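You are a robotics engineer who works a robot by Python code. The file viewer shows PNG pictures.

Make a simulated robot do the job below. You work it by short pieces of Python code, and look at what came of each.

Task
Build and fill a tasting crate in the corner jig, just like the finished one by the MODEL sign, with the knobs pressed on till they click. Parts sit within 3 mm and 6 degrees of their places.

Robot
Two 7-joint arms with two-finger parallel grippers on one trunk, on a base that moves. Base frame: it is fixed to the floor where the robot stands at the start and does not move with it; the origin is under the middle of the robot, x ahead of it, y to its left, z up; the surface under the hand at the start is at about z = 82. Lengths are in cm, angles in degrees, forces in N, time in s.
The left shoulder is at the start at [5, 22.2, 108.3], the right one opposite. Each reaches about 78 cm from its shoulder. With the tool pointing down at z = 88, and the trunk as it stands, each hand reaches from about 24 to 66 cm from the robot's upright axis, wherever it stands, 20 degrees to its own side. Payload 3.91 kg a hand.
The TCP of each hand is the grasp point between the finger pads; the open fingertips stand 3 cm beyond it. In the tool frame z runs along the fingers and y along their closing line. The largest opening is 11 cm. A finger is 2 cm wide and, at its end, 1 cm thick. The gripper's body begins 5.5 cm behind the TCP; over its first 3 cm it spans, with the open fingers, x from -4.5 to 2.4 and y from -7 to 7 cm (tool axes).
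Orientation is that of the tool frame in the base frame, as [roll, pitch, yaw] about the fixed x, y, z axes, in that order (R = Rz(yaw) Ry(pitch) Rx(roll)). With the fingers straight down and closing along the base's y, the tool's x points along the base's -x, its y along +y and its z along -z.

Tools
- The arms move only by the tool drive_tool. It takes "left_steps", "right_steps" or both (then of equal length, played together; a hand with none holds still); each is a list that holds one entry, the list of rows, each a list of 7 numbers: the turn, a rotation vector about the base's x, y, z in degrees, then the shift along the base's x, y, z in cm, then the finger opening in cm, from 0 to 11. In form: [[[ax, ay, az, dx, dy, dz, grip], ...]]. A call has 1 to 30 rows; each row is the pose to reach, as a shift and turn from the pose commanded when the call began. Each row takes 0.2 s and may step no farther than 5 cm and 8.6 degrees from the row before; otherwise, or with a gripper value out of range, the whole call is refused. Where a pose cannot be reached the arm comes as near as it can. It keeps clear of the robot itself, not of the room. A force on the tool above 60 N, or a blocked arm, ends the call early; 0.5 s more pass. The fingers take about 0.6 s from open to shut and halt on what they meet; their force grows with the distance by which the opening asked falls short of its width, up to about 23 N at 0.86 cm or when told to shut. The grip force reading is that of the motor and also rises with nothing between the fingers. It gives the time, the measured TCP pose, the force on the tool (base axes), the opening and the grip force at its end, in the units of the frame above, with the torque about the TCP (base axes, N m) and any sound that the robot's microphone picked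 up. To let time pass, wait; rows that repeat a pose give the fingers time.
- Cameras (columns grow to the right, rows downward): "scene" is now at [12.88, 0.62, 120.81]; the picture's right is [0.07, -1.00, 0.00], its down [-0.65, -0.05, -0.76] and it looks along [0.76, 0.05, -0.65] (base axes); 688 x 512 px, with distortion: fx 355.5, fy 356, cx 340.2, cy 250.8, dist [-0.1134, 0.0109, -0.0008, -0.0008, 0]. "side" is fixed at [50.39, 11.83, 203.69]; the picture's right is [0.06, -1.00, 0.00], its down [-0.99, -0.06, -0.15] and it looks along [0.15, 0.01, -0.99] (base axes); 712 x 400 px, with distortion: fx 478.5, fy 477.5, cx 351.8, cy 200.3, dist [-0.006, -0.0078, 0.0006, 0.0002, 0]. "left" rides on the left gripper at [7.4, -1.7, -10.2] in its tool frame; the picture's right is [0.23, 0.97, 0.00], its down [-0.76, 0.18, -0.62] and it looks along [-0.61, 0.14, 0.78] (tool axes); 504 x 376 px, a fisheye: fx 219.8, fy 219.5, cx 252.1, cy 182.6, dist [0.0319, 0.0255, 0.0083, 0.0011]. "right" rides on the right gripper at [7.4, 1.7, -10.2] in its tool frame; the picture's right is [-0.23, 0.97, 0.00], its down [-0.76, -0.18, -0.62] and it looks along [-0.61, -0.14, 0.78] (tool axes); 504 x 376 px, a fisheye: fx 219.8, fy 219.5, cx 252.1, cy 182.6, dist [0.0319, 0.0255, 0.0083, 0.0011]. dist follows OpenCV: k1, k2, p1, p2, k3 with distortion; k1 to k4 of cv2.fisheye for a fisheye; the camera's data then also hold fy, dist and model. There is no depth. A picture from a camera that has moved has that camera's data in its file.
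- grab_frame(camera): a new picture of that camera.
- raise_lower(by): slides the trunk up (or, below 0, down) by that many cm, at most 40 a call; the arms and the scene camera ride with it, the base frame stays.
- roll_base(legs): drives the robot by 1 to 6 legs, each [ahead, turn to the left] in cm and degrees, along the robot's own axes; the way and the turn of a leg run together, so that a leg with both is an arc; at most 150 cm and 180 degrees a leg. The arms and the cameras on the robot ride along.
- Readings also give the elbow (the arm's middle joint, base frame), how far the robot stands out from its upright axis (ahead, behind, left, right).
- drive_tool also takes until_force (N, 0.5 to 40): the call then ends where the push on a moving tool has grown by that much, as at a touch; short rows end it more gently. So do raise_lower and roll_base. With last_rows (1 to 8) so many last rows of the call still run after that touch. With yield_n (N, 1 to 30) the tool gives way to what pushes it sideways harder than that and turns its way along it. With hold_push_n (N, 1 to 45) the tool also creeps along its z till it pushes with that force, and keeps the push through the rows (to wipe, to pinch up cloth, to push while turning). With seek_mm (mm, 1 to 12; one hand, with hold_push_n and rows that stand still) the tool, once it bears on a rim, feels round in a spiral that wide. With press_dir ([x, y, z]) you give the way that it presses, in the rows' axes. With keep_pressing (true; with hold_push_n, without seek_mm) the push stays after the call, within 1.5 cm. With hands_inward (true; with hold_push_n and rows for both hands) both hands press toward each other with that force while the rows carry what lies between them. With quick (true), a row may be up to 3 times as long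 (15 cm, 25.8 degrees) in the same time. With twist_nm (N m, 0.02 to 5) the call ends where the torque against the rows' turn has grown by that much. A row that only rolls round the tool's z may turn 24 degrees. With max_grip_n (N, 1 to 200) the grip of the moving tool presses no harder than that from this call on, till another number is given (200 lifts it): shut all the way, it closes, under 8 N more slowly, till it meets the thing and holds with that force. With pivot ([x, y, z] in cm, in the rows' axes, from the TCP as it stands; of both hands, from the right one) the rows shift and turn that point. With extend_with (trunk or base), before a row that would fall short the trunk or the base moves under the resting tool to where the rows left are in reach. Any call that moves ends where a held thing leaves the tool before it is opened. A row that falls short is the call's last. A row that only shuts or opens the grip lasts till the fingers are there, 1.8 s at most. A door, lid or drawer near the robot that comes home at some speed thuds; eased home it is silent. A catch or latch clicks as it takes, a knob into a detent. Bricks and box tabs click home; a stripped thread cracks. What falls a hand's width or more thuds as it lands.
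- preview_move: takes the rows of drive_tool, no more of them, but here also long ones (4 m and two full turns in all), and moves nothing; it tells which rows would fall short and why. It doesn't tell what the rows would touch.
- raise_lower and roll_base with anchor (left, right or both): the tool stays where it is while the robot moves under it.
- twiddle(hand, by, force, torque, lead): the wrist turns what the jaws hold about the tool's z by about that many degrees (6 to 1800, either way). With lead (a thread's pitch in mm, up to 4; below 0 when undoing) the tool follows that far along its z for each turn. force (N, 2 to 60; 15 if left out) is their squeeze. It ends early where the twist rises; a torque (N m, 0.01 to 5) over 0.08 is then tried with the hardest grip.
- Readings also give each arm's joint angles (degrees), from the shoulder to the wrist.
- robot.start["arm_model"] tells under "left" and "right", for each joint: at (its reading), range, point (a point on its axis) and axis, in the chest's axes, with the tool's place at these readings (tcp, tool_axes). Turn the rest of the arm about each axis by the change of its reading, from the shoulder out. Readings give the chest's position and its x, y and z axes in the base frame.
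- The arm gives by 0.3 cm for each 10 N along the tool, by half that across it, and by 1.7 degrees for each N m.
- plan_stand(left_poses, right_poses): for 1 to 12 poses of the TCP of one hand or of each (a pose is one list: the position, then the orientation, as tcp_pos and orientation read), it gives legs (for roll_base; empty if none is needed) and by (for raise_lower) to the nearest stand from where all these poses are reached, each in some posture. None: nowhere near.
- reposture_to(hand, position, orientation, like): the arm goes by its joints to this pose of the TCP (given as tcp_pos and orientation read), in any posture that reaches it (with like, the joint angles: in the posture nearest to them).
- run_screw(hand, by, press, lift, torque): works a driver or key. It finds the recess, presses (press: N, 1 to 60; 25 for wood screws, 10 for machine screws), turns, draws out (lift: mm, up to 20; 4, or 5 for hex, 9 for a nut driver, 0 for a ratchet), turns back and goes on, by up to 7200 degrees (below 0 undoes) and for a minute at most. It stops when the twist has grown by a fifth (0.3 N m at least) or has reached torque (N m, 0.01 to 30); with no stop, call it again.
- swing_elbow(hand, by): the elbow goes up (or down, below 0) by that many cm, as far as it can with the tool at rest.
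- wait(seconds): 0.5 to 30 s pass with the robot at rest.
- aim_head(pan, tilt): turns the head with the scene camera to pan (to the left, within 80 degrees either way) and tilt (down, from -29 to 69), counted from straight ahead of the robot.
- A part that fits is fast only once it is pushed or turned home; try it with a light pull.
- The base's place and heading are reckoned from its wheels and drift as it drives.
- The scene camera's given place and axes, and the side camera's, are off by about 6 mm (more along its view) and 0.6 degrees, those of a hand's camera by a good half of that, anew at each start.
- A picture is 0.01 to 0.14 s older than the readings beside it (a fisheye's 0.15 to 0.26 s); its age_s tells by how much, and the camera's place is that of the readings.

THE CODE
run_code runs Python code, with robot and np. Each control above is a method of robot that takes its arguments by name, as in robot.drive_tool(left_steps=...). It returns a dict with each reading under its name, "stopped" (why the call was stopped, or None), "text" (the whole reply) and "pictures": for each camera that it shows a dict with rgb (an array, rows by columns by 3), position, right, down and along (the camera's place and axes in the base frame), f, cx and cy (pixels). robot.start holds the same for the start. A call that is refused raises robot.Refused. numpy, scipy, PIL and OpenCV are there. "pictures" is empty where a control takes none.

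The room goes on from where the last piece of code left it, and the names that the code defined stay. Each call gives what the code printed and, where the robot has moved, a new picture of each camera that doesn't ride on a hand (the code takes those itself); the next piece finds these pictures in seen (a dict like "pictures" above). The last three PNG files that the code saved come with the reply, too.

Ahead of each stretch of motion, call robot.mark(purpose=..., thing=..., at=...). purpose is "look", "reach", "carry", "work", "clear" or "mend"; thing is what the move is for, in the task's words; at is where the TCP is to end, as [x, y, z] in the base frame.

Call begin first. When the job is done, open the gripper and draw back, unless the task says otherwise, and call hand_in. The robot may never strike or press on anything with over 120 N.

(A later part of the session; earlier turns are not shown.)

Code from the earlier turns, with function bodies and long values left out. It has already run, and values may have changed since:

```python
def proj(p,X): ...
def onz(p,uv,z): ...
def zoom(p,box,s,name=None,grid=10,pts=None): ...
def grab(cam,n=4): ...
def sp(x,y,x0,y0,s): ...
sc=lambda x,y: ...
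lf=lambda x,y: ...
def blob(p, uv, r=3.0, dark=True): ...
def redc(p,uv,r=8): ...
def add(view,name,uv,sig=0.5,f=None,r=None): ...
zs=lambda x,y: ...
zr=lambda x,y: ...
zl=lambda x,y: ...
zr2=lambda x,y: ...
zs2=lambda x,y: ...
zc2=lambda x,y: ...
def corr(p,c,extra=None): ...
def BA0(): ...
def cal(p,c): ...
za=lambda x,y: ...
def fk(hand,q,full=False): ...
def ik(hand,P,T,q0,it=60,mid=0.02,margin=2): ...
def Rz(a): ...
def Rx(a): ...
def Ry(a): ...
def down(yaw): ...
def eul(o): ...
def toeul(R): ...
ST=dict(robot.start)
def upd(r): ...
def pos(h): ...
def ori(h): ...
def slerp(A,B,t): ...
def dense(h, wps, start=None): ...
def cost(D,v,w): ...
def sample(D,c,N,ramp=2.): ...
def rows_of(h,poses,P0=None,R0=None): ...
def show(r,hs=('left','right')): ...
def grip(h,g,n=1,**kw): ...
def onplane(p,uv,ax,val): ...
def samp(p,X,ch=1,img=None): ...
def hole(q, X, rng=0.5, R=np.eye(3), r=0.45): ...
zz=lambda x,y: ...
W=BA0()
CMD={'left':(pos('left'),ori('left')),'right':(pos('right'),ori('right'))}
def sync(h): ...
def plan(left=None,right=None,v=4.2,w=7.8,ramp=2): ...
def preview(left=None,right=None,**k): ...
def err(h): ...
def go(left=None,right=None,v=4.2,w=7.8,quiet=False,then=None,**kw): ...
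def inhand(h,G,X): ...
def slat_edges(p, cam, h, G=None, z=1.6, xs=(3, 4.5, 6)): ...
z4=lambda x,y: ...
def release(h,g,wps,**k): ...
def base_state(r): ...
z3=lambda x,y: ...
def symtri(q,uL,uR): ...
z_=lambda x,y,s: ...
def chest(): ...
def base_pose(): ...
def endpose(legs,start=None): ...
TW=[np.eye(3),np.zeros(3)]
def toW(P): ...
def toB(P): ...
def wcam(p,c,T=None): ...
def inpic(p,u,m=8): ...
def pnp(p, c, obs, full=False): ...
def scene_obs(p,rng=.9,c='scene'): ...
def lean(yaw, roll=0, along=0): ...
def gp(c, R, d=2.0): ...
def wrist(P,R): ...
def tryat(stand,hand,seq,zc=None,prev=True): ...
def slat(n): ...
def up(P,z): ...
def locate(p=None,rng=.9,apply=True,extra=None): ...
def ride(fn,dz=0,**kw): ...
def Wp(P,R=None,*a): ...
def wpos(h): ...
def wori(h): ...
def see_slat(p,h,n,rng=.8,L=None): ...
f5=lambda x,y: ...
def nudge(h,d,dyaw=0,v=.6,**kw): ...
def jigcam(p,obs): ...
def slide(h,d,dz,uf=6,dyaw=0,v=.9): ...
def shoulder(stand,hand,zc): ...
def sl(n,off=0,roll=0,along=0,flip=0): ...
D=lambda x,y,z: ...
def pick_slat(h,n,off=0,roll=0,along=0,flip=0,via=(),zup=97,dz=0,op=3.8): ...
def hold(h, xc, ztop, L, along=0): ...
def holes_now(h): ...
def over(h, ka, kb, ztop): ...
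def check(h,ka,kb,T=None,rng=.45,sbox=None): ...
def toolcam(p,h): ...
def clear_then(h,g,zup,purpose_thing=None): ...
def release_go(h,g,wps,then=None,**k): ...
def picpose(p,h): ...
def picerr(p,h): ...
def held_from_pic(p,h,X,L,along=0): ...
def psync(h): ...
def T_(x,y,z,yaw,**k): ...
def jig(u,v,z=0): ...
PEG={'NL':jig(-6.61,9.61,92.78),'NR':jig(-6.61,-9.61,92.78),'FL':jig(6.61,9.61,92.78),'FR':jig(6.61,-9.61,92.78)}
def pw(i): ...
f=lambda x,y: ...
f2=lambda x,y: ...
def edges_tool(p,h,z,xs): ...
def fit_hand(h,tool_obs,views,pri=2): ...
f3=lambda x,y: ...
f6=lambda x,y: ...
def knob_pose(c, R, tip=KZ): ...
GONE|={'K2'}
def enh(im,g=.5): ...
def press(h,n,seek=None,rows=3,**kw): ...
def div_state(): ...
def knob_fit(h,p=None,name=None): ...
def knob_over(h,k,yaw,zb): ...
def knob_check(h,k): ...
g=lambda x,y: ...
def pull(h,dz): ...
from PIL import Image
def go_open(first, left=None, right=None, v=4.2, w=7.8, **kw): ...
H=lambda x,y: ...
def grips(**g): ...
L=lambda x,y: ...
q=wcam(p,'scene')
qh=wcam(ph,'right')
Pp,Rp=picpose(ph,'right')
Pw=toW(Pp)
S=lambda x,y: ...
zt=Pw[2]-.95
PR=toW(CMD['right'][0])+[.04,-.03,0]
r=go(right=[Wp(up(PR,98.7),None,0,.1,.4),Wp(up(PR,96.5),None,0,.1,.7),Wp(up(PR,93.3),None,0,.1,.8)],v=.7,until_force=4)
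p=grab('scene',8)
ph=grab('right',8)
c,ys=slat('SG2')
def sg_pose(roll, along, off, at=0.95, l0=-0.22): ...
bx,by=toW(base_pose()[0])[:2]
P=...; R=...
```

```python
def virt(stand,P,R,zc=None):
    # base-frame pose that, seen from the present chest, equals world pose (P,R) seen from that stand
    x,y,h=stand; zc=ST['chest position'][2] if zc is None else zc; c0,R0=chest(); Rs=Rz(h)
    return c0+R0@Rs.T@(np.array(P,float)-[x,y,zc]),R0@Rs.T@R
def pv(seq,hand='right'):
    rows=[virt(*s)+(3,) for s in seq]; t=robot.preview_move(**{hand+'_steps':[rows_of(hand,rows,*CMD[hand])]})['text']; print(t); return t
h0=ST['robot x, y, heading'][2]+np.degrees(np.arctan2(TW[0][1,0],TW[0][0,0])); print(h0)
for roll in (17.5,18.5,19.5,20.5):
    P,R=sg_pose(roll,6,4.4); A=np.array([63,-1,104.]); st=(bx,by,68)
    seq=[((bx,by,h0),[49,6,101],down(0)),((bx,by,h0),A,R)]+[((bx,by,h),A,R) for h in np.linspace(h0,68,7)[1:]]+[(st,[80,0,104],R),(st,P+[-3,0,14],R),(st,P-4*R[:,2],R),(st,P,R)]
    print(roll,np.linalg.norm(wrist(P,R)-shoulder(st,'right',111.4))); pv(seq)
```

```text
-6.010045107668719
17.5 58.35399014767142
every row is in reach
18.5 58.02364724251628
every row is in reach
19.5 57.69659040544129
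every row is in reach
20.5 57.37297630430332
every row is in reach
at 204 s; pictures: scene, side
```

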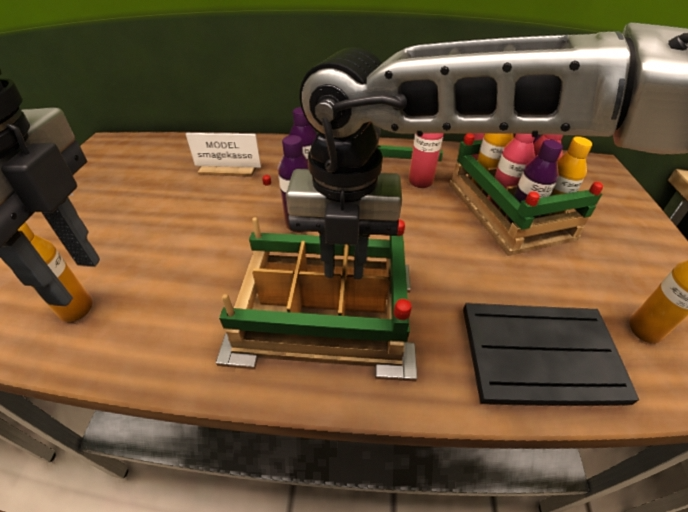

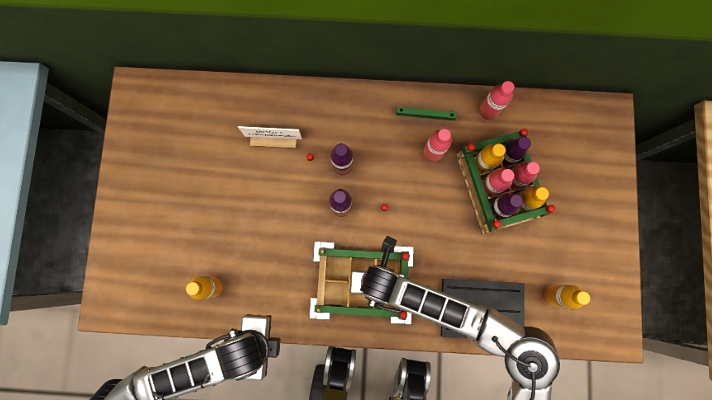

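```python
st=(bx,by,68); P,R=sg_pose(19,6,4.4)
pre=[((bx,by,h0),[49,6,101],down(0)),((bx,by,h0),A,R)]+[((bx,by,h),A,R) for h in np.linspace(h0,68,4)[1:]]
S1=[('slat',P,R),('lift',P+[-3,0,19],R),('over',np.array([53,17,101.]),lean(0,0,6)),('set',np.array([52.8,18.65,93.3]),lean(0,0,6)),('up',np.array([58,20,104.]),down(30)),('K4a',np.array([77,24,103.]),down(65)),('K4',knob_pose(W['K4'],down(65)),down(65)),('K4a',np.array([77,24,103.]),down(65)),('FL',np.array([54.9,18.65,95.3]),down(65)),('K3a',np.array([62,5,100.]),down(-40)),('K3',knob_pose(W['K3'],down(-60)),down(-60)),('K3a',np.array([62,5,100.]),down(-40)),('NLa',np.array([41.7,18.65,99.]),down(0)),('NL',np.array([41.7,18.65,95.3]),down(0))]
tryat(st,'right',S1,prev=False); pv(pre+[(st,a,b) for n,a,b in S1])
for ln in (32,36,40):
    R2=lean(-19+180,0,ln); P2=np.array([95.1,-22.2,97.0])-2*R2[:,2]
    S2=[('mid',np.array([70,-5,112.]),lean(100,0,ln/2)),('pre',P2+[-3,1,5],R2),('R2',P2,R2),('lift',P2+[-7,2,19],R2)]
    tryat(st,'right',S2,prev=False); pv(pre+[(st,a,b) for n,a,b in S2])
```

```text
slat     d=57.9 ik 0.0 0.0 [  98.   76. -142.   27.  -60.   56.  -72.] elbow [ 58.  -3. 111.]
  lift     d=55.5 ik 0.0 0.0 [ 156.   85. -134.   46. -116.   93.  -67.] elbow [ 57.  -8. 114.]
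  over     d=32.4 ik 0.0 0.0 [ 80.  93. -63. 121. -74. 104.  98.] elbow [ 56. -11. 112.]
  set      d=32.0 ik 0.0 0.0 [ 72.  92. -71. 122. -83.  90.  98.] elbow [ 57. -10. 112.]
  up       d=37.2 ik 0.0 0.0 [ 83.  85. -60. 109. -83. 112.  64.] elbow [ 58.  -7. 112.]
  K4a      d=54.9 ik 0.0 0.0 [  91.   64.  -63.   49. -108.  111.  -15.] elbow [ 58.   4. 112.]
  K4       d=56.7 ik 0.0 0.0 [  70.   60.  -65.   38. -102.   86.  -21.] elbow [ 58.   6. 106.]
  K4a      d=54.9 ik 0.0 0.0 [  91.   64.  -63.   49. -108.  111.  -15.] elbow [ 58.   4. 112.]
  FL       d=32.2 ik 0.01 0.0 [ 69.  92. -64. 121. -86.  94.  32.] elbow [ 57. -10. 112.]
  K3a      d=34.5 ik 0.0 0.0 [ 70. 119. -63. 116. -78.  94. 107.] elbow [ 49. -21. 117.]
  K3       d=39.6 ik 0.0 0.0 [ 66. 111. -88. 103. -86.  68. 120.] elbow [ 52. -18. 115.]
  K3a      d=34.5 ik 0.0 0.0 [ 72. 119. -64. 116. -78.  95. 108.] elbow [ 49. -21. 116.]
  NLa      d=23.5 ik 0.0 0.0 [ 71.  79. -52. 141. -77. 105. 130.] elbow [ 58.  -4. 110.]
  NL       d=22.8 ik 0.06 0.2 [ 65.  80. -56. 142. -85.  99. 129.] elbow [ 58.  -5. 110.]
every row is in reach
  mid      d=44.6 ik 0.0 0.0 [ 48. 123. -38.  89. -82. 113. -58.] elbow [ 49. -19. 123.]
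  pre      d=56.5 ik 0.0 0.0 [  61.  108.  -61.   39.  -96.   67. -158.] elbow [ 53. -16. 116.]
  R2       d=59.1 ik 0.33 0.8 [  48.   96.  -53.   16.  -90.   60. -170.] elbow [ 56. -11. 113.]
  lift     d=56.4 ik 0.0 0.0 [  35.  120.  -37.   40.  -87.   80. -159.] elbow [ 51. -16. 124.]
every row is in reach
  mid      d=44.5 ik 0.0 0.0 [ 46. 123. -38.  89. -83. 113. -57.] elbow [ 49. -19. 123.]
  pre      d=55.2 ik 0.0 0.0 [  63.  113.  -68.   48.  -97.   62. -152.] elbow [ 52. -18. 116.]
  R2       d=57.9 ik 0.0 0.0 [  67.  101.  -74.   27.  -93.   56. -163.] elbow [ 55. -14. 113.]
  lift     d=55.0 ik 0.0 0.0 [  49.  119.  -37.   49. -101.   81. -155.] elbow [ 50. -18. 121.]
every row is in reach
  mid      d=44.3 ik 0.0 0.0 [ 44. 124. -37.  90. -83. 112. -57.] elbow [ 49. -18. 124.]
  pre      d=53.9 ik 0.0 0.0 [  64.  116.  -72.   54.  -98.   57. -146.] elbow [ 51. -19. 117.]
  R2       d=56.7 ik 0.0 0.0 [  69.  106.  -81.   38.  -93.   50. -155.] elbow [ 54. -16. 114.]
  lift     d=53.5 ik 0.0 0.0 [  52.  122.  -44.   56. -100.   76. -150.] elbow [ 49. -19. 121.]
every row is in reach
at 204 s; pictures: scene, side
```

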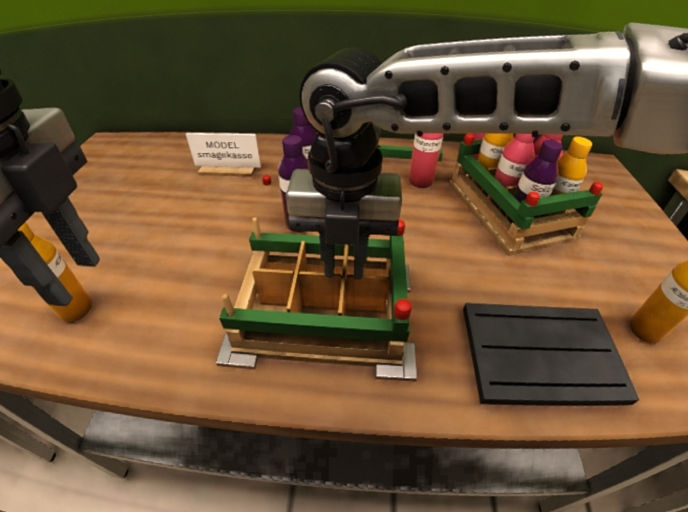

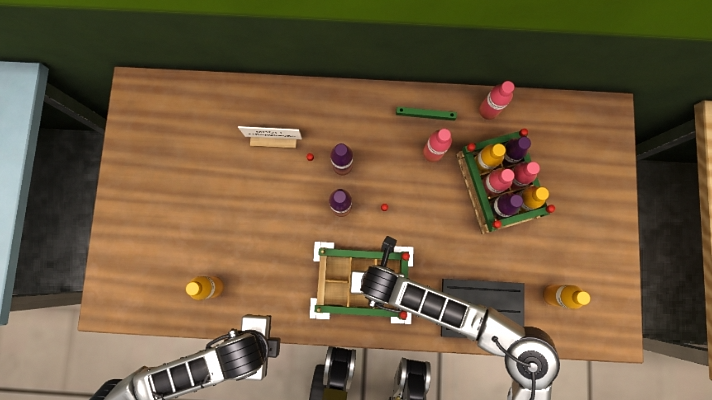

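```python
PR=toW(CMD['right'][0]); A=np.array([63,-1,104.5])
robot.mark(purpose='reach',thing='short green slat',at=list(toB(A)))
r=go(right=[Wp(up(PR,99),None,2.6,3),Wp([54,3.5,104],lean(35,-8,2),3,4),Wp(A,R,3.0)])
if not r['stopped']:
    r=ride(robot.roll_base,legs=[[0,75]],anchor='right'); psync('right'); psync('left')
    print(r['text'][-600:])
    ph=grab('right',6); Image.fromarray(enh(zoom(ph,(0,0,504,376),2.5,None,50),.7)).save('a.png')
```

```text
t 207.8 stopped: None
  right [63.01, -1.23, 104.62] [161.0, 6.0, 87.3] F [-0.5, 0.0, -0.5] T [-0.01, 0.0, 0.01] w 3.01 0.0 q [109.2, -0.1, -100.4, 57.7, -87.0, 85.0, -37.6] el [37.14, -19.95, 121.08]
  >> right joints allow a turn about the tool's z of: [210.0, -130.0] | stops so far: 1
  err right [-0.01  0.    0.12] [0.   0.   0.14]
t 215.6 stopped: None
  left [6.04, 42.69, 103.95] [-179.9, -0.2, 140.0] F [-0.1, 0.8, 0.3] T [0.0, 0.02, -0.01] w 3.42 0.1 q [99.0, 78.8, -69.9, 136.3, 112.9, -108.4, -22.6] el [-20.22, 49.2, 112.99]
  right [63.06, -1.53, 104.62] [160.9, 5.9, 87.1] F [-0.8, 0.4, 0.3] T [-0.02, -0.02, 0.02] w 3.01 0.0 q [130.5, 81.8, -111.2, 115.1, -97.4, 106.4, -15.5] el [49.35, -26.13, 114.59]
  >> stops so far: 1 | cut short: leg 1
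{'robot x, y, heading': [6.12, 3.77, 44.3], 'stands out': [44.3, 29.3, 57.4, 57.7], 'chest position': [6.26, 4.01, 111.33], 'chest axes': [[0.7181, 0.6959, 0.0], [-0.6959, 0.7181, 0.0001], [0.0001, -0.0001, 1.0]], 'trunk travel left (down, up)': [-35.6, 12.7], 'head pan, tilt': [10.1, 45.0]}
2.99]
right_tcp_pos: [63.06, -1.53, 104.62]
right_orientation: [160.9, 5.9, 87.1]
right_force: [-0.8, 0.4, 0.3]
right_torque: [-0.02, -0.02, 0.02]
right_width: 3.01
right_grip_force: 0.0
right_joint angles: [130.5, 81.8, -111.2, 115.1, -97.4, 106.4, -15.5]
right_elbow: [49.35, -26.13, 114.59]
trunk travel left (down, up): [-35.6, 12.7]
robot x, y, heading: [6.12, 3.77, 44.3]
stands out: [44.3, 29.3, 57.4, 57.7]
chest position: [6.26, 4.01, 111.33]
chest axes: [[0.7181, 0.6959, 0.0], [-0.6959, 0.7181, 0.0001], [0.0001, -0.0001, 1.0]]
head pan, tilt: [10.1, 45.0]
stops so far: 1
cut short: leg 1
at 216 s; pictures: scene, side, a.png
```

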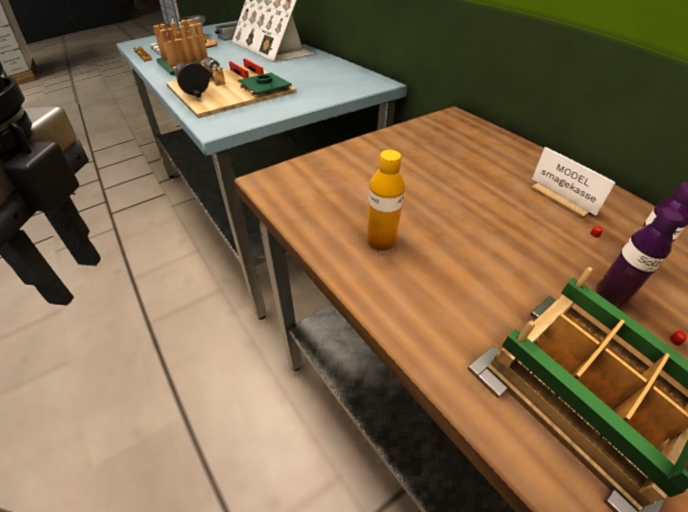

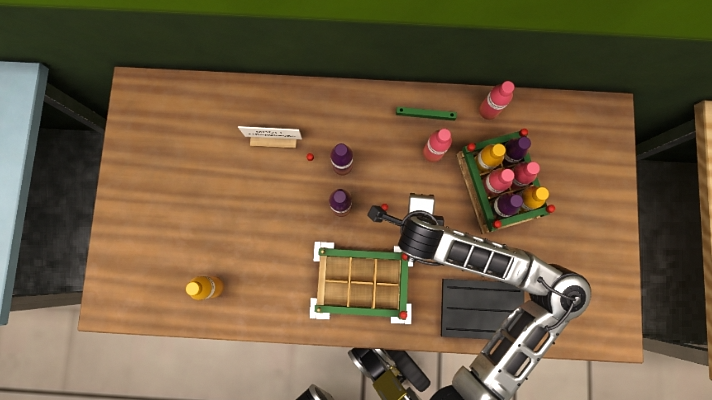

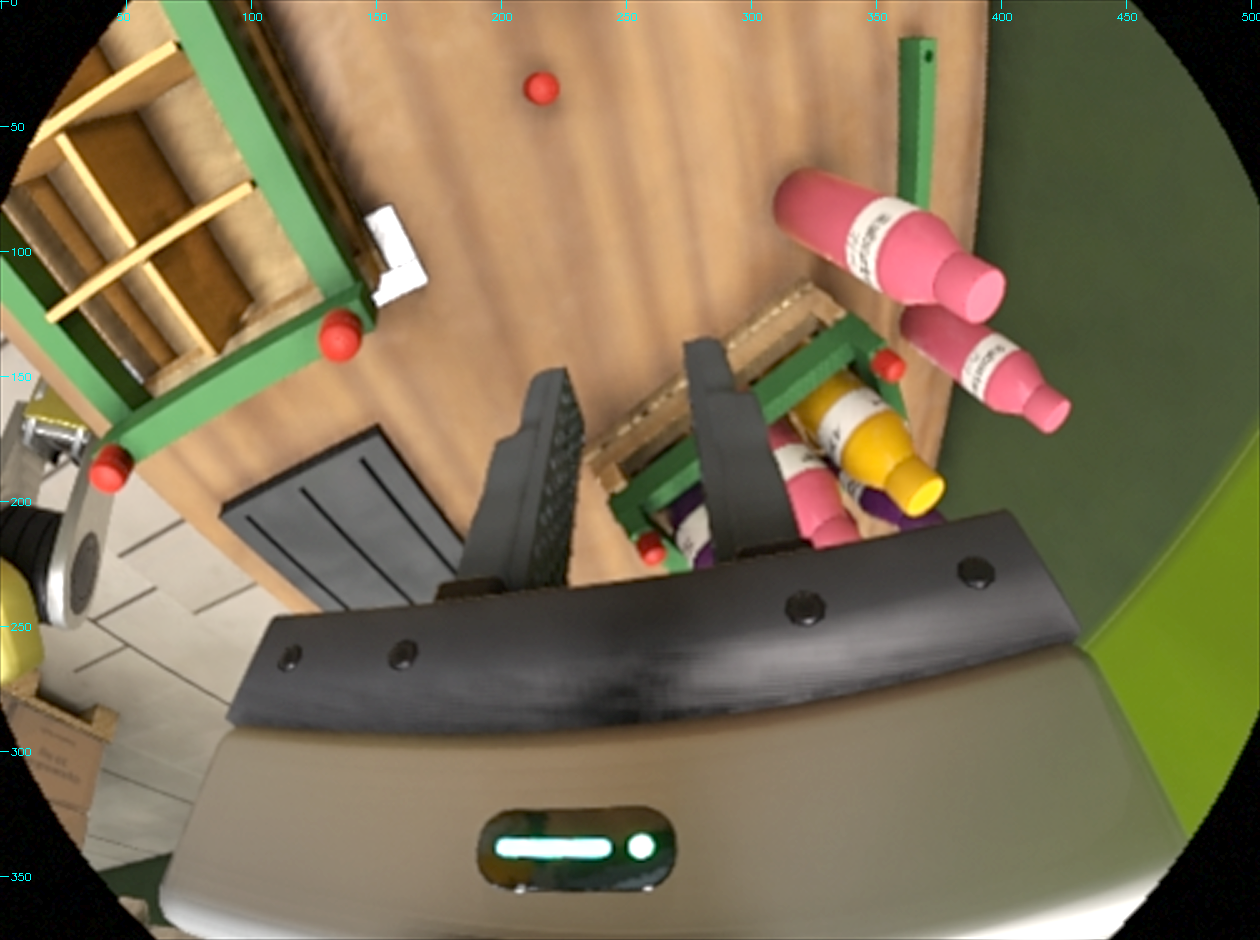

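```python
W['K1']=np.array([41.66,-.52,92.6]); W['K2']=np.array([54.9,-.55,92.6])
p=grab('scene',8); q=wcam(p,'scene')
pts=[W['K3'],W['K4'],PEG['NL'],PEG['FL'],up(PEG['NL'],89.6),up(PEG['FL'],89.6)]
u=proj(q,pts); print(u)
zoom(p,(480,210,688,400),6,'a.png',20,u)
```

```text
[[678.03 338.9 ]
 [597.21 231.84]
 [531.17 324.82]
 [589.96 270.26]
 [520.03 341.04]
 [578.22 286.93]]
at 216 s; pictures: a.png
```

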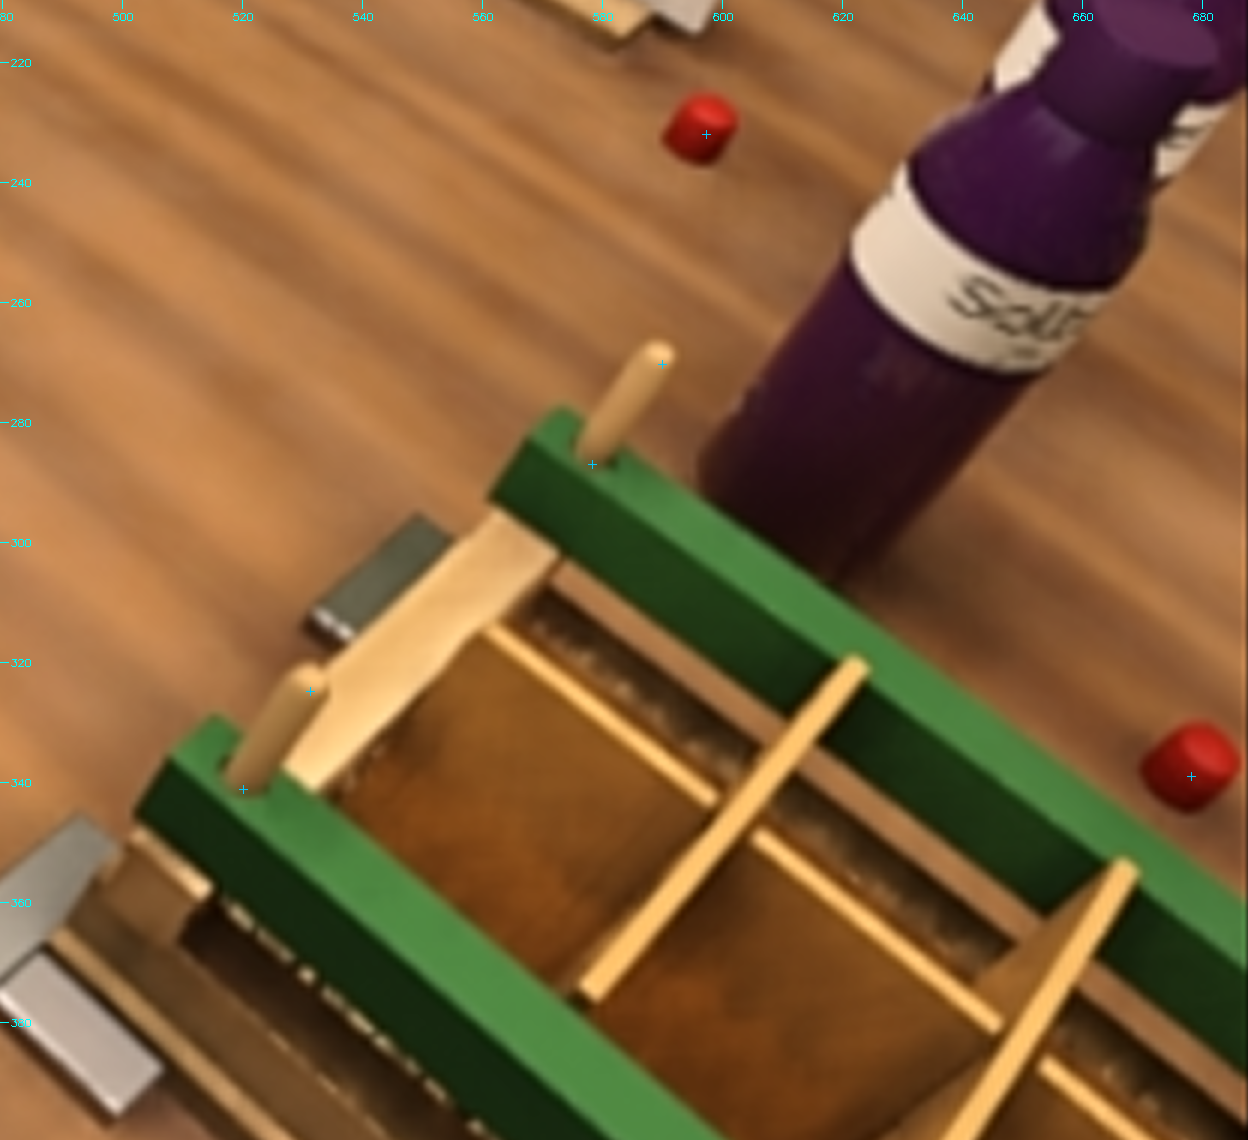

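```python
robot.mark(purpose='reach',thing='short green slat',at=[60.5,22,104.6])
r=ride(robot.roll_base,legs=[[0,24.5]]); psync('right'); psync('left')
r=upd(robot.aim_head(pan=-54,tilt=40))
p=grab('scene',8); q=wcam(p,'scene')
pts=[W['K3'],W['K4'],W['K1'],W['K2'],PEG['NL'],PEG['FL'],up(PEG['NL'],89.6),up(PEG['FL'],89.6),W['SG2a'],W['SG2b']]
u=proj(q,pts); print(u)
zoom(p,(230,120,530,360),4.5,'a.png',20,u)
ph=grab('right',6); qh=wcam(ph,'right'); zoom(ph,(0,0,504,376),2.5,'b.png',50,proj(qh,pts))
```

```text
t 217.5 stopped: None
  left [-10.05, 39.25, 104.0] [-179.9, -0.2, 164.4] F [-0.4, -0.2, -0.4] T [-0.01, -0.03, -0.02] w 3.42 0.1 q [99.0, 78.9, -69.8, 136.3, 112.9, -108.4, -22.7] el [-36.83, 34.21, 113.24]
  right [60.17, 22.55, 104.65] [160.9, 5.9, 111.3] F [-0.1, 0.0, 0.9] T [0.01, 0.03, -0.01] w 3.01 0.0 q [130.5, 81.8, -111.2, 115.1, -97.4, 106.4, -15.5] el [58.1, -5.73, 114.76]
  >> stops so far: 1
{'robot x, y, heading': [6.11, 3.77, 68.6], 'stands out': [44.4, 29.3, 57.4, 57.7], 'chest position': [6.24, 4.02, 111.33], 'chest axes': [[0.3664, 0.9305, 0.0], [-0.9305, 0.3664, -0.0001], [-0.0001, 0.0, 1.0]], 'trunk travel left (down, up)': [-35.6, 12.7], 'head pan, tilt': [10.1, 45.0]}
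[[445.06 259.48]
 [353.34 207.5 ]
 [498.35 349.35]
 [492.2  268.52]
 [325.64 313.23]
 [352.96 243.6 ]
 [326.24 330.59]
 [352.36 260.6 ]
 [463.66 186.88]
 [521.91 196.89]]
at 219 s; pictures: scene, side, a.png, b.png
```

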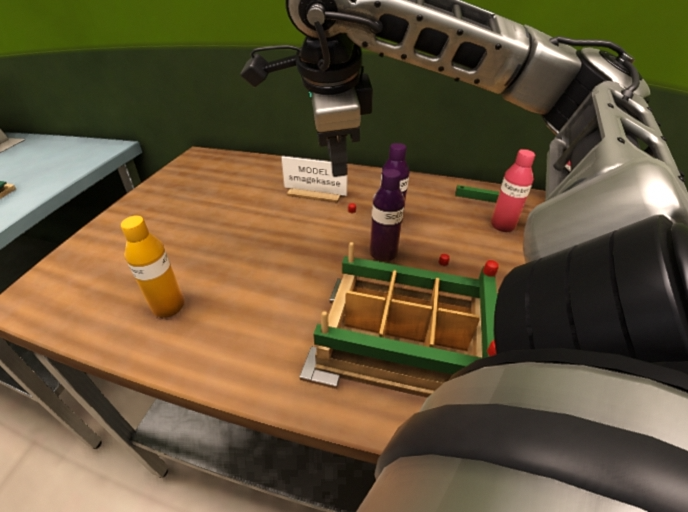

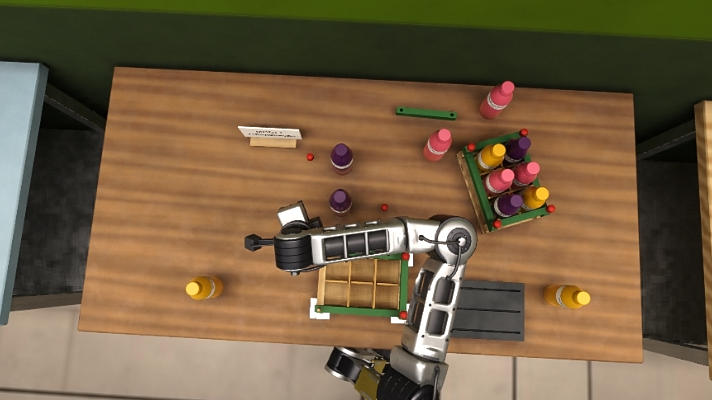

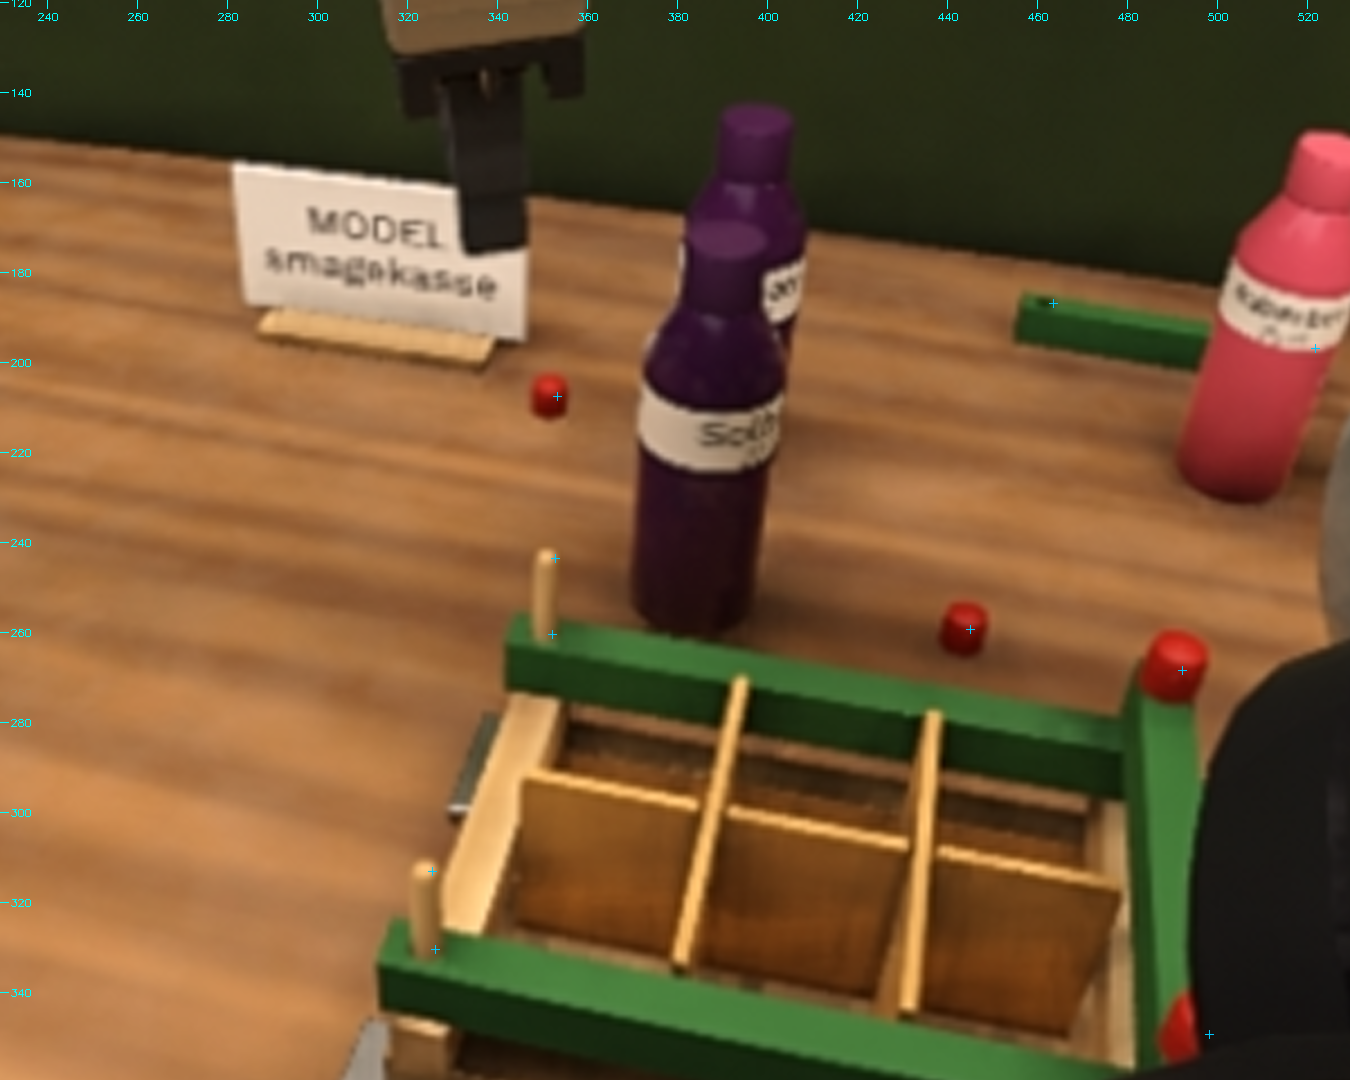

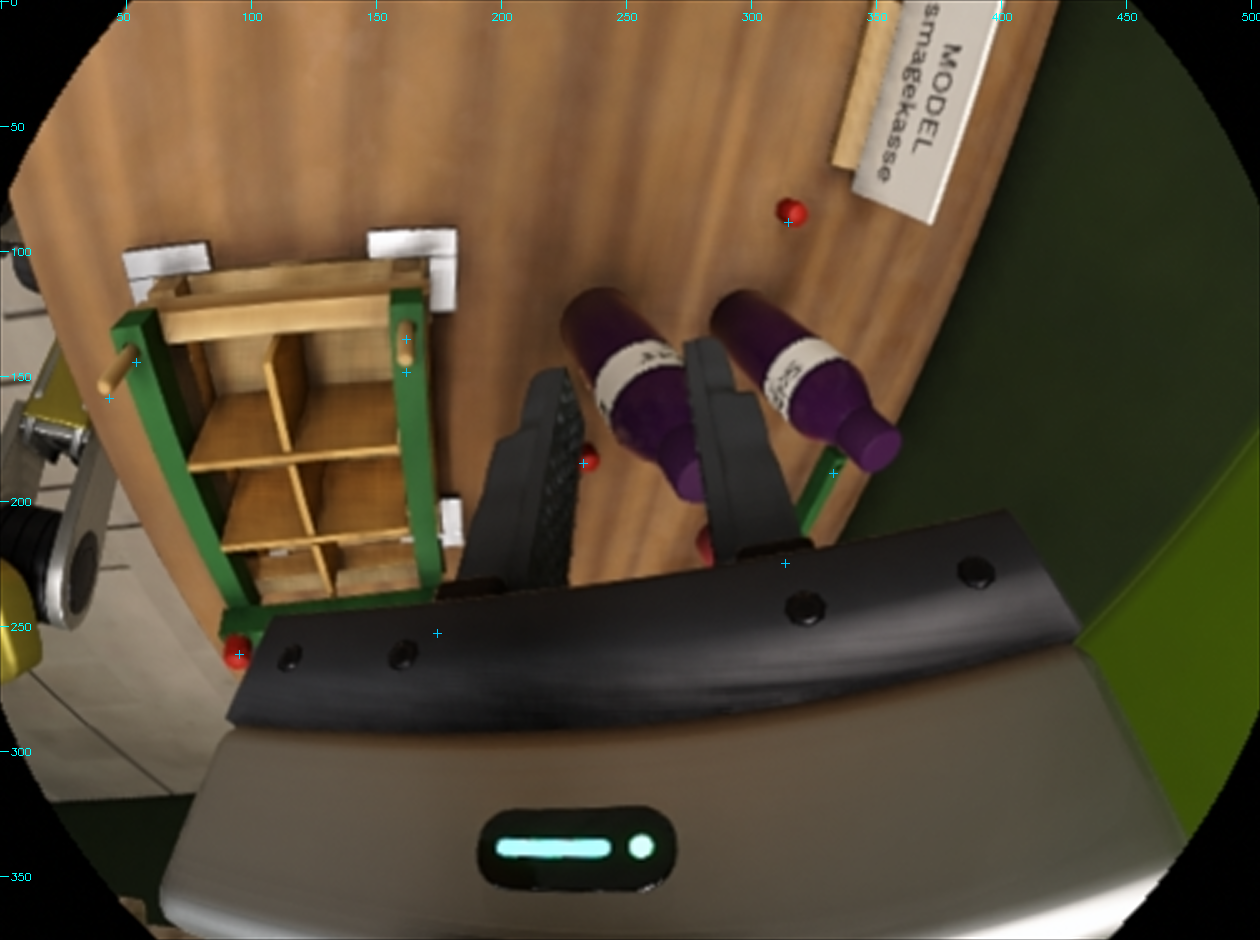

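```python
S=lambda x,y: sp(x,y,230,120,4.5)
GONE|={'K1'}; GONE.discard('K2')
_=locate(p,extra=[(PEG['NL'],S(425,870),'NL'),(PEG['FL'],S(545,557),'FL')])
BOT={'P1':(67.1,15.33),'P2':(77.93,15.63),'Y1':(45.1,46.0),'Y2':(47.77,-38.5),'R1':(82.8,-7.7),'R2':(95.1,-22.2)}
BZ={k:81.85 for k in BOT}
def boxpts(lo,hi,st=1.):
    g=[np.linspace(a,b,max(2,int((b-a)/st)+1)) for a,b in zip(lo,hi)]; X=np.stack(np.meshgrid(*g,indexing='ij'),-1).reshape(-1,3)
    return X[((X==lo)|(X==hi)).any(1)]
def hand_pts(h,w):
    s=1 if h=='right' else -1; a=np.linspace(0,2*np.pi,20)
    return dict(fing=np.r_[boxpts((-1,w/2,-5.5),(1,w/2+1.2,3),.5),boxpts((-1,-w/2-1.2,-5.5),(1,-w/2,3),.5)],body=boxpts((-4.5,-7,-12.5),(2.8,7,-5.5)),
      neck=np.array([[4.6*np.cos(t),4.6*np.sin(t),z] for t in a for z in np.arange(-23,-12)]),cam=boxpts((5,s*1.7-2.2,-14),(9.8,s*1.7+2.2,-8.6)))
def bdist(X,b):
    z=X[:,2]-BZ[b]; r=np.hypot(X[:,0]-BOT[b][0],X[:,1]-BOT[b][1]); rb=np.interp(z,[0,11.6,14,16.35],[2.6,2.6,1.5,1.5])
    return np.where(z>16.35,np.hypot(np.maximum(r-1.5,0),z-16.35),(r-rb)*np.where((z>11.6)&(z<14),.9,1))
MOD=[np.array(v) for v in[(63.4,-21.4),(67.8,-33.8),(85.9,-27.6),(81.5,-15.1)]]; MC=np.mean(MOD,0); mu=(MOD[3]-MOD[0])/np.linalg.norm(MOD[3]-MOD[0]); mv=np.array([-mu[1],mu[0]])
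for i,(a_,b_) in enumerate([(a_,b_) for a_ in(-6.05,0,6.05) for b_ in(-3,3)]): BOT['M%d'%i]=tuple(MC+a_*mu+b_*mv); BZ['M%d'%i]=83.04
def bxd(X,lo,hi): return np.linalg.norm(np.maximum(0,np.maximum(np.array(lo)-X,X-np.array(hi))),axis=1)
def clearance(h,wps,skip=(),carry=None,v=2):
    # least distance of the hand (and of carried points, tool frame) to the things on the table along a planned path
    pl=plan(**{h:wps},v=v,w=4)[h]; best={}
    for Pb,Rb,g in pl:
        P,R=toW(Pb),TW[0]@Rb; parts=hand_pts(h,max(g,1.6))
        if carry is not None: parts['load']=carry
        for k,X in parts.items():
            X=X@R.T+P; D={b:bdist(X,b).min() for b in BOT if b not in skip}
            D['sign']=bxd(X,(81.5,26.3,81),(84.7,41.8,90.4)).min(); D['wall']=102-X[:,0].max(); D['crate']=bxd(X,(40.4,-1.9,81),(56.2,20,93.5)).min()
            Y=np.c_[(X[:,:2]-MC)@mu,(X[:,:2]-MC)@mv,X[:,2]]; D['model']=bxd(Y,(-10.9,-7.9,81),(10.9,7.9,93.5)).min()
            for b,d in D.items():
                if d<best.get(b,(9,))[0]: best[b]=(round(d,1),k,P.round(0).tolist())
    print({b:v for b,v in best.items() if v[0]<5})
P,R=sg_pose(19,6,4.4); print(P,np.linalg.norm(wrist(P,R)-shoulder((*toW(base_pose()[0])[:2],68.6+np.degrees(np.arctan2(TW[0][1,0],TW[0][0,0]))),'right',111.35)))
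Rw=[Wp([80,4,104.5],R,3,6),Wp(P-11*R[:,2],R,3,4),Wp(P-4*R[:,2],R,3)]
clearance('right',Rw+[Wp(P,R,3)]); preview(right=Rw+[Wp(P,R,3)]);
```

```text
corr [-0.08 -0.09  0.03 -0.08  0.04 -0.04] rms 0.22 ['K2', 'K3', 'K4', 'NL', 'FL']
true base [6.03 3.68] 68.63238204620482
[92.09 -0.79 85.91] 57.95294718365034
{'P1': (np.float64(2.6), 'fing', [69.0, 14.0, 105.0]), 'P2': (np.float64(4.9), 'fing', [72.0, 12.0, 105.0]), 'R1': (np.float64(0.6), 'body', [92.0, -1.0, 86.0]), 'wall': (np.float64(4.9), 'body', [92.0, -1.0, 86.0])}
14 rows: every row is in reach
at 219 s; pictures: scene, side
```

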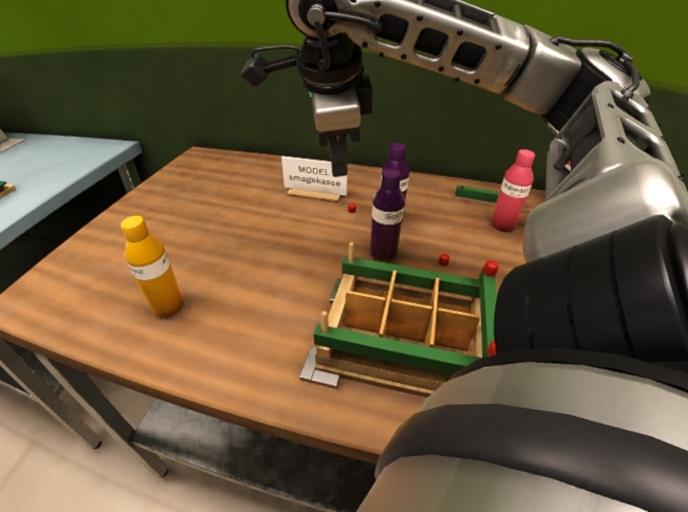

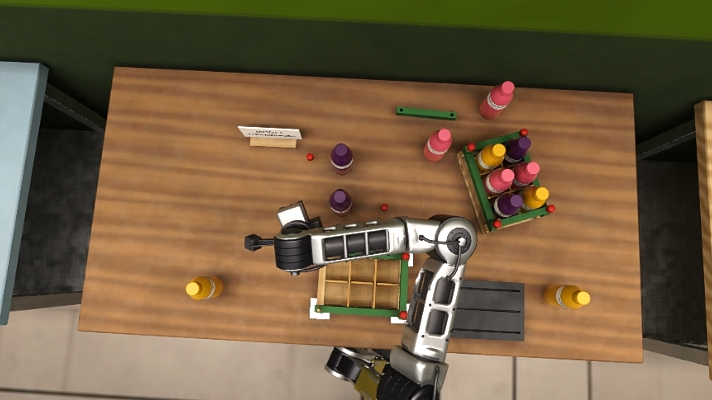

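```python
Rw=[Wp([80,4.5,105],R,3,6),Wp(P-11*R[:,2]+[0,1,0],R,3,4),Wp(P-4*R[:,2]+[0,.3,0],R,3,1,.7)]
robot.mark(purpose='reach',thing='short green slat',at=list(toB(P)))
r=go(right=Rw,v=3.6)
ph=grab('right',8); qh=wcam(ph,'right'); print(picerr(ph,'right'))
def slat_pts(a,b):
    d=(a-b)/np.linalg.norm(a-b); n=np.cross([0,0,1],d); return [a,b]+[e+s*.8*n+[0,0,z] for e in(a+1.2*d,(a+b)/2,b-1.2*d) for s in(1,-1) for z in(0,-2.2)]
Image.fromarray(enh(zoom(ph,(150,40,370,250),5,None,20,proj(qh,slat_pts(W['SG2a'],W['SG2b']))),.7)).save('a.png')
u,X,s=hole(qh,W['SG2a'],.9); print(X,s,W['SG2a'])
p=grab('scene',6); zoom(p,(400,80,580,240),6,'b.png',20)
```

```text
t 222.8 stopped: None
  right [91.05, -0.04, 89.69] [161.1, 5.7, 87.5] F [0.0, -0.3, -0.3] T [-0.04, -0.01, 0.0] w 3.01 0.0 q [107.7, 86.4, -121.5, 41.1, -92.7, 67.2, -62.5] el [57.65, -7.11, 111.45]
  >> right joints allow a turn about the tool's z of: [230.0, -110.0] | stops so far: 1
  err right [ 0.17 -0.05  0.02] [0.3  0.09 0.07]
(array([ 0.21,  0.07, -0.07]), array([0.2 , 0.14, 0.08]))
[93.28  1.55 84.04] 58.149902 [93.05  1.17 84.04]
at 223 s; pictures: scene, side, a.png, b.png
```

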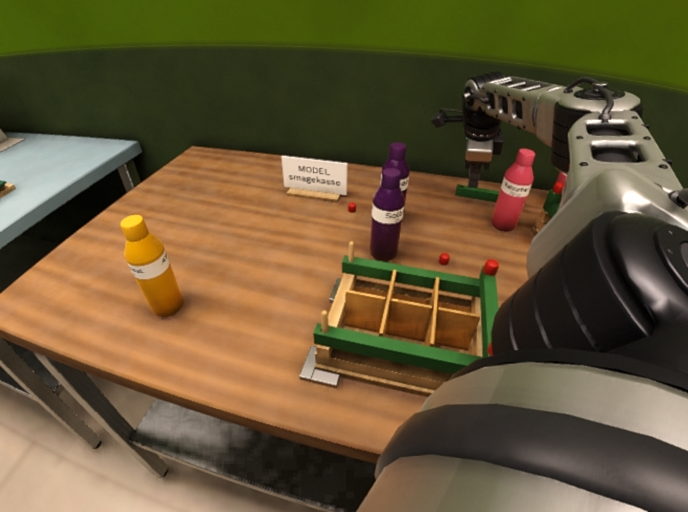

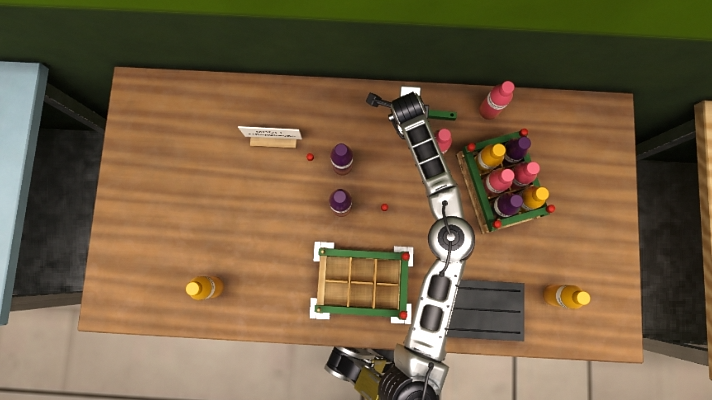

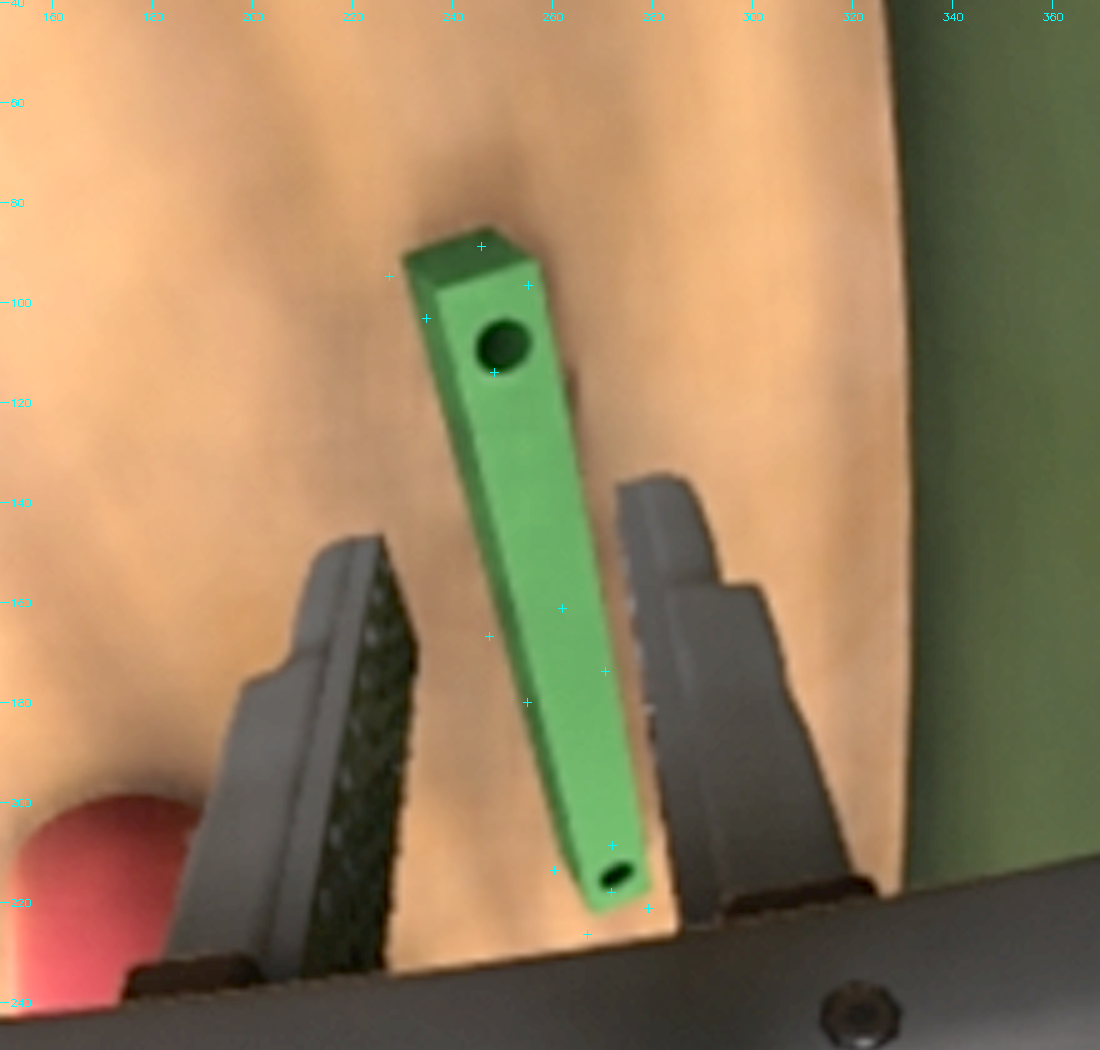

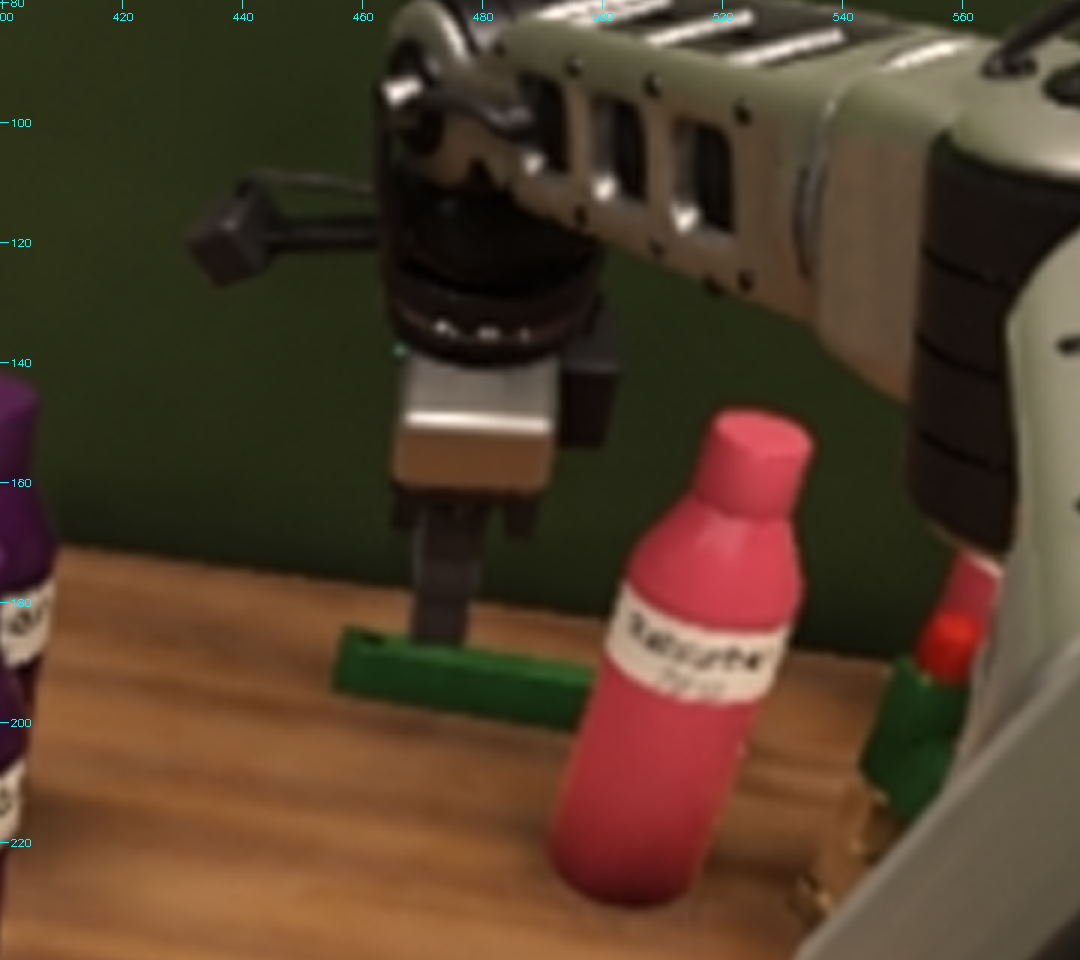

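```python
ua=sp(503,346,150,40,5); ub=sp(617,875,150,40,5)
for z in(84.04,83.8,83.6):
    a=onz(qh,ua,z)[0]; b=onz(qh,ub,z)[0]; print(z,a,b,np.linalg.norm(a-b),np.degrees(np.arctan2(*(a-b)[1::-1])))
    print('  width',np.linalg.norm(onz(qh,sp(437,291,150,40,5),z)-onz(qh,sp(539,260,150,40,5),z)), 'corner',onz(qh,sp(437,291,150,40,5),z),'bottom',onz(qh,sp(402,256,150,40,5),z-2.2))
print(toW(picpose(ph,'right')[0]))
```

```text
84.04 [93.29  1.53 84.04] [ 92.7  -11.5   84.04] 13.047913794497548 87.41873570052141
  width 1.581319617234936 corner [[92.57  2.74 84.04]] bottom [[92.6   2.65 81.84]]
83.8 [93.34  1.42 83.8 ] [ 92.75 -11.83  83.8 ] 13.259593670101673 87.41873570052137
  width 1.6069737980594412 corner [[92.62  2.64 83.8 ]] bottom [[92.64  2.57 81.6 ]]
83.6 [93.39  1.32 83.6 ] [ 92.79 -12.1   83.6 ] 13.435993566438443 87.4187357005214
  width 1.6283522820798617 corner [[92.65  2.56 83.6 ]] bottom [[92.68  2.5  81.4 ]]
[91.01  0.04 89.6 ]
at 223 s; pictures: none, as the robot has not moved
```

```python
Pg=P+[.10,.25,-.12]
r=go(right=[Wp(Pg-2.5*R[:,2],R,3,.5),Wp(Pg,R,3)],v=.8,until_force=5)
if not r['stopped']:
    print(toW(picpose(grab('right',1),'right')[0])); grips(right=0)
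ph=grab('right',8); qh=wcam(ph,'right'); print(picerr(ph,'right'),toW(picpose(ph,'right')[0]))
Image.fromarray(enh(zoom(ph,(150,40,370,250),5,None,20),.7)).save('a.png')
p=grab('scene',6); zoom(p,(400,80,580,240),6,'b.png',20);
```

```text
t 225.2 stopped: None
  right [92.33, -0.67, 85.71] [161.1, 5.7, 87.6] F [0.4, -0.1, -0.3] T [0.02, 0.0, 0.02] w 3.01 0.0 q [89.9, 78.9, -123.5, 27.5, -71.6, 58.7, -70.5] el [58.44, -3.58, 110.13]
  >> right joints allow a turn about the tool's z of: [240.0, -100.0] | stops so far: 1
  err right [ 0.07 -0.17 -0.08] [0.3  0.09 0.17]
[92.26 -0.62 85.89]
t 225.8 stopped: None
  right [92.24, -0.65, 85.93] [161.0, 5.6, 87.5] F [-0.7, 0.5, 2.7] T [0.06, 0.04, 0.04] w 1.51 23.0 q [90.1, 78.9, -123.5, 27.6, -71.6, 58.7, -70.5] el [58.44, -3.58, 110.13]
  >> right joints allow a turn about the tool's z of: [240.0, -100.0] | stops so far: 1
(array([-0.03, -0.02,  0.13]), array([ 0.39, -0.03,  0.09])) [92.16 -0.56 85.91]
at 226 s; pictures: scene, side, a.png, b.png
```

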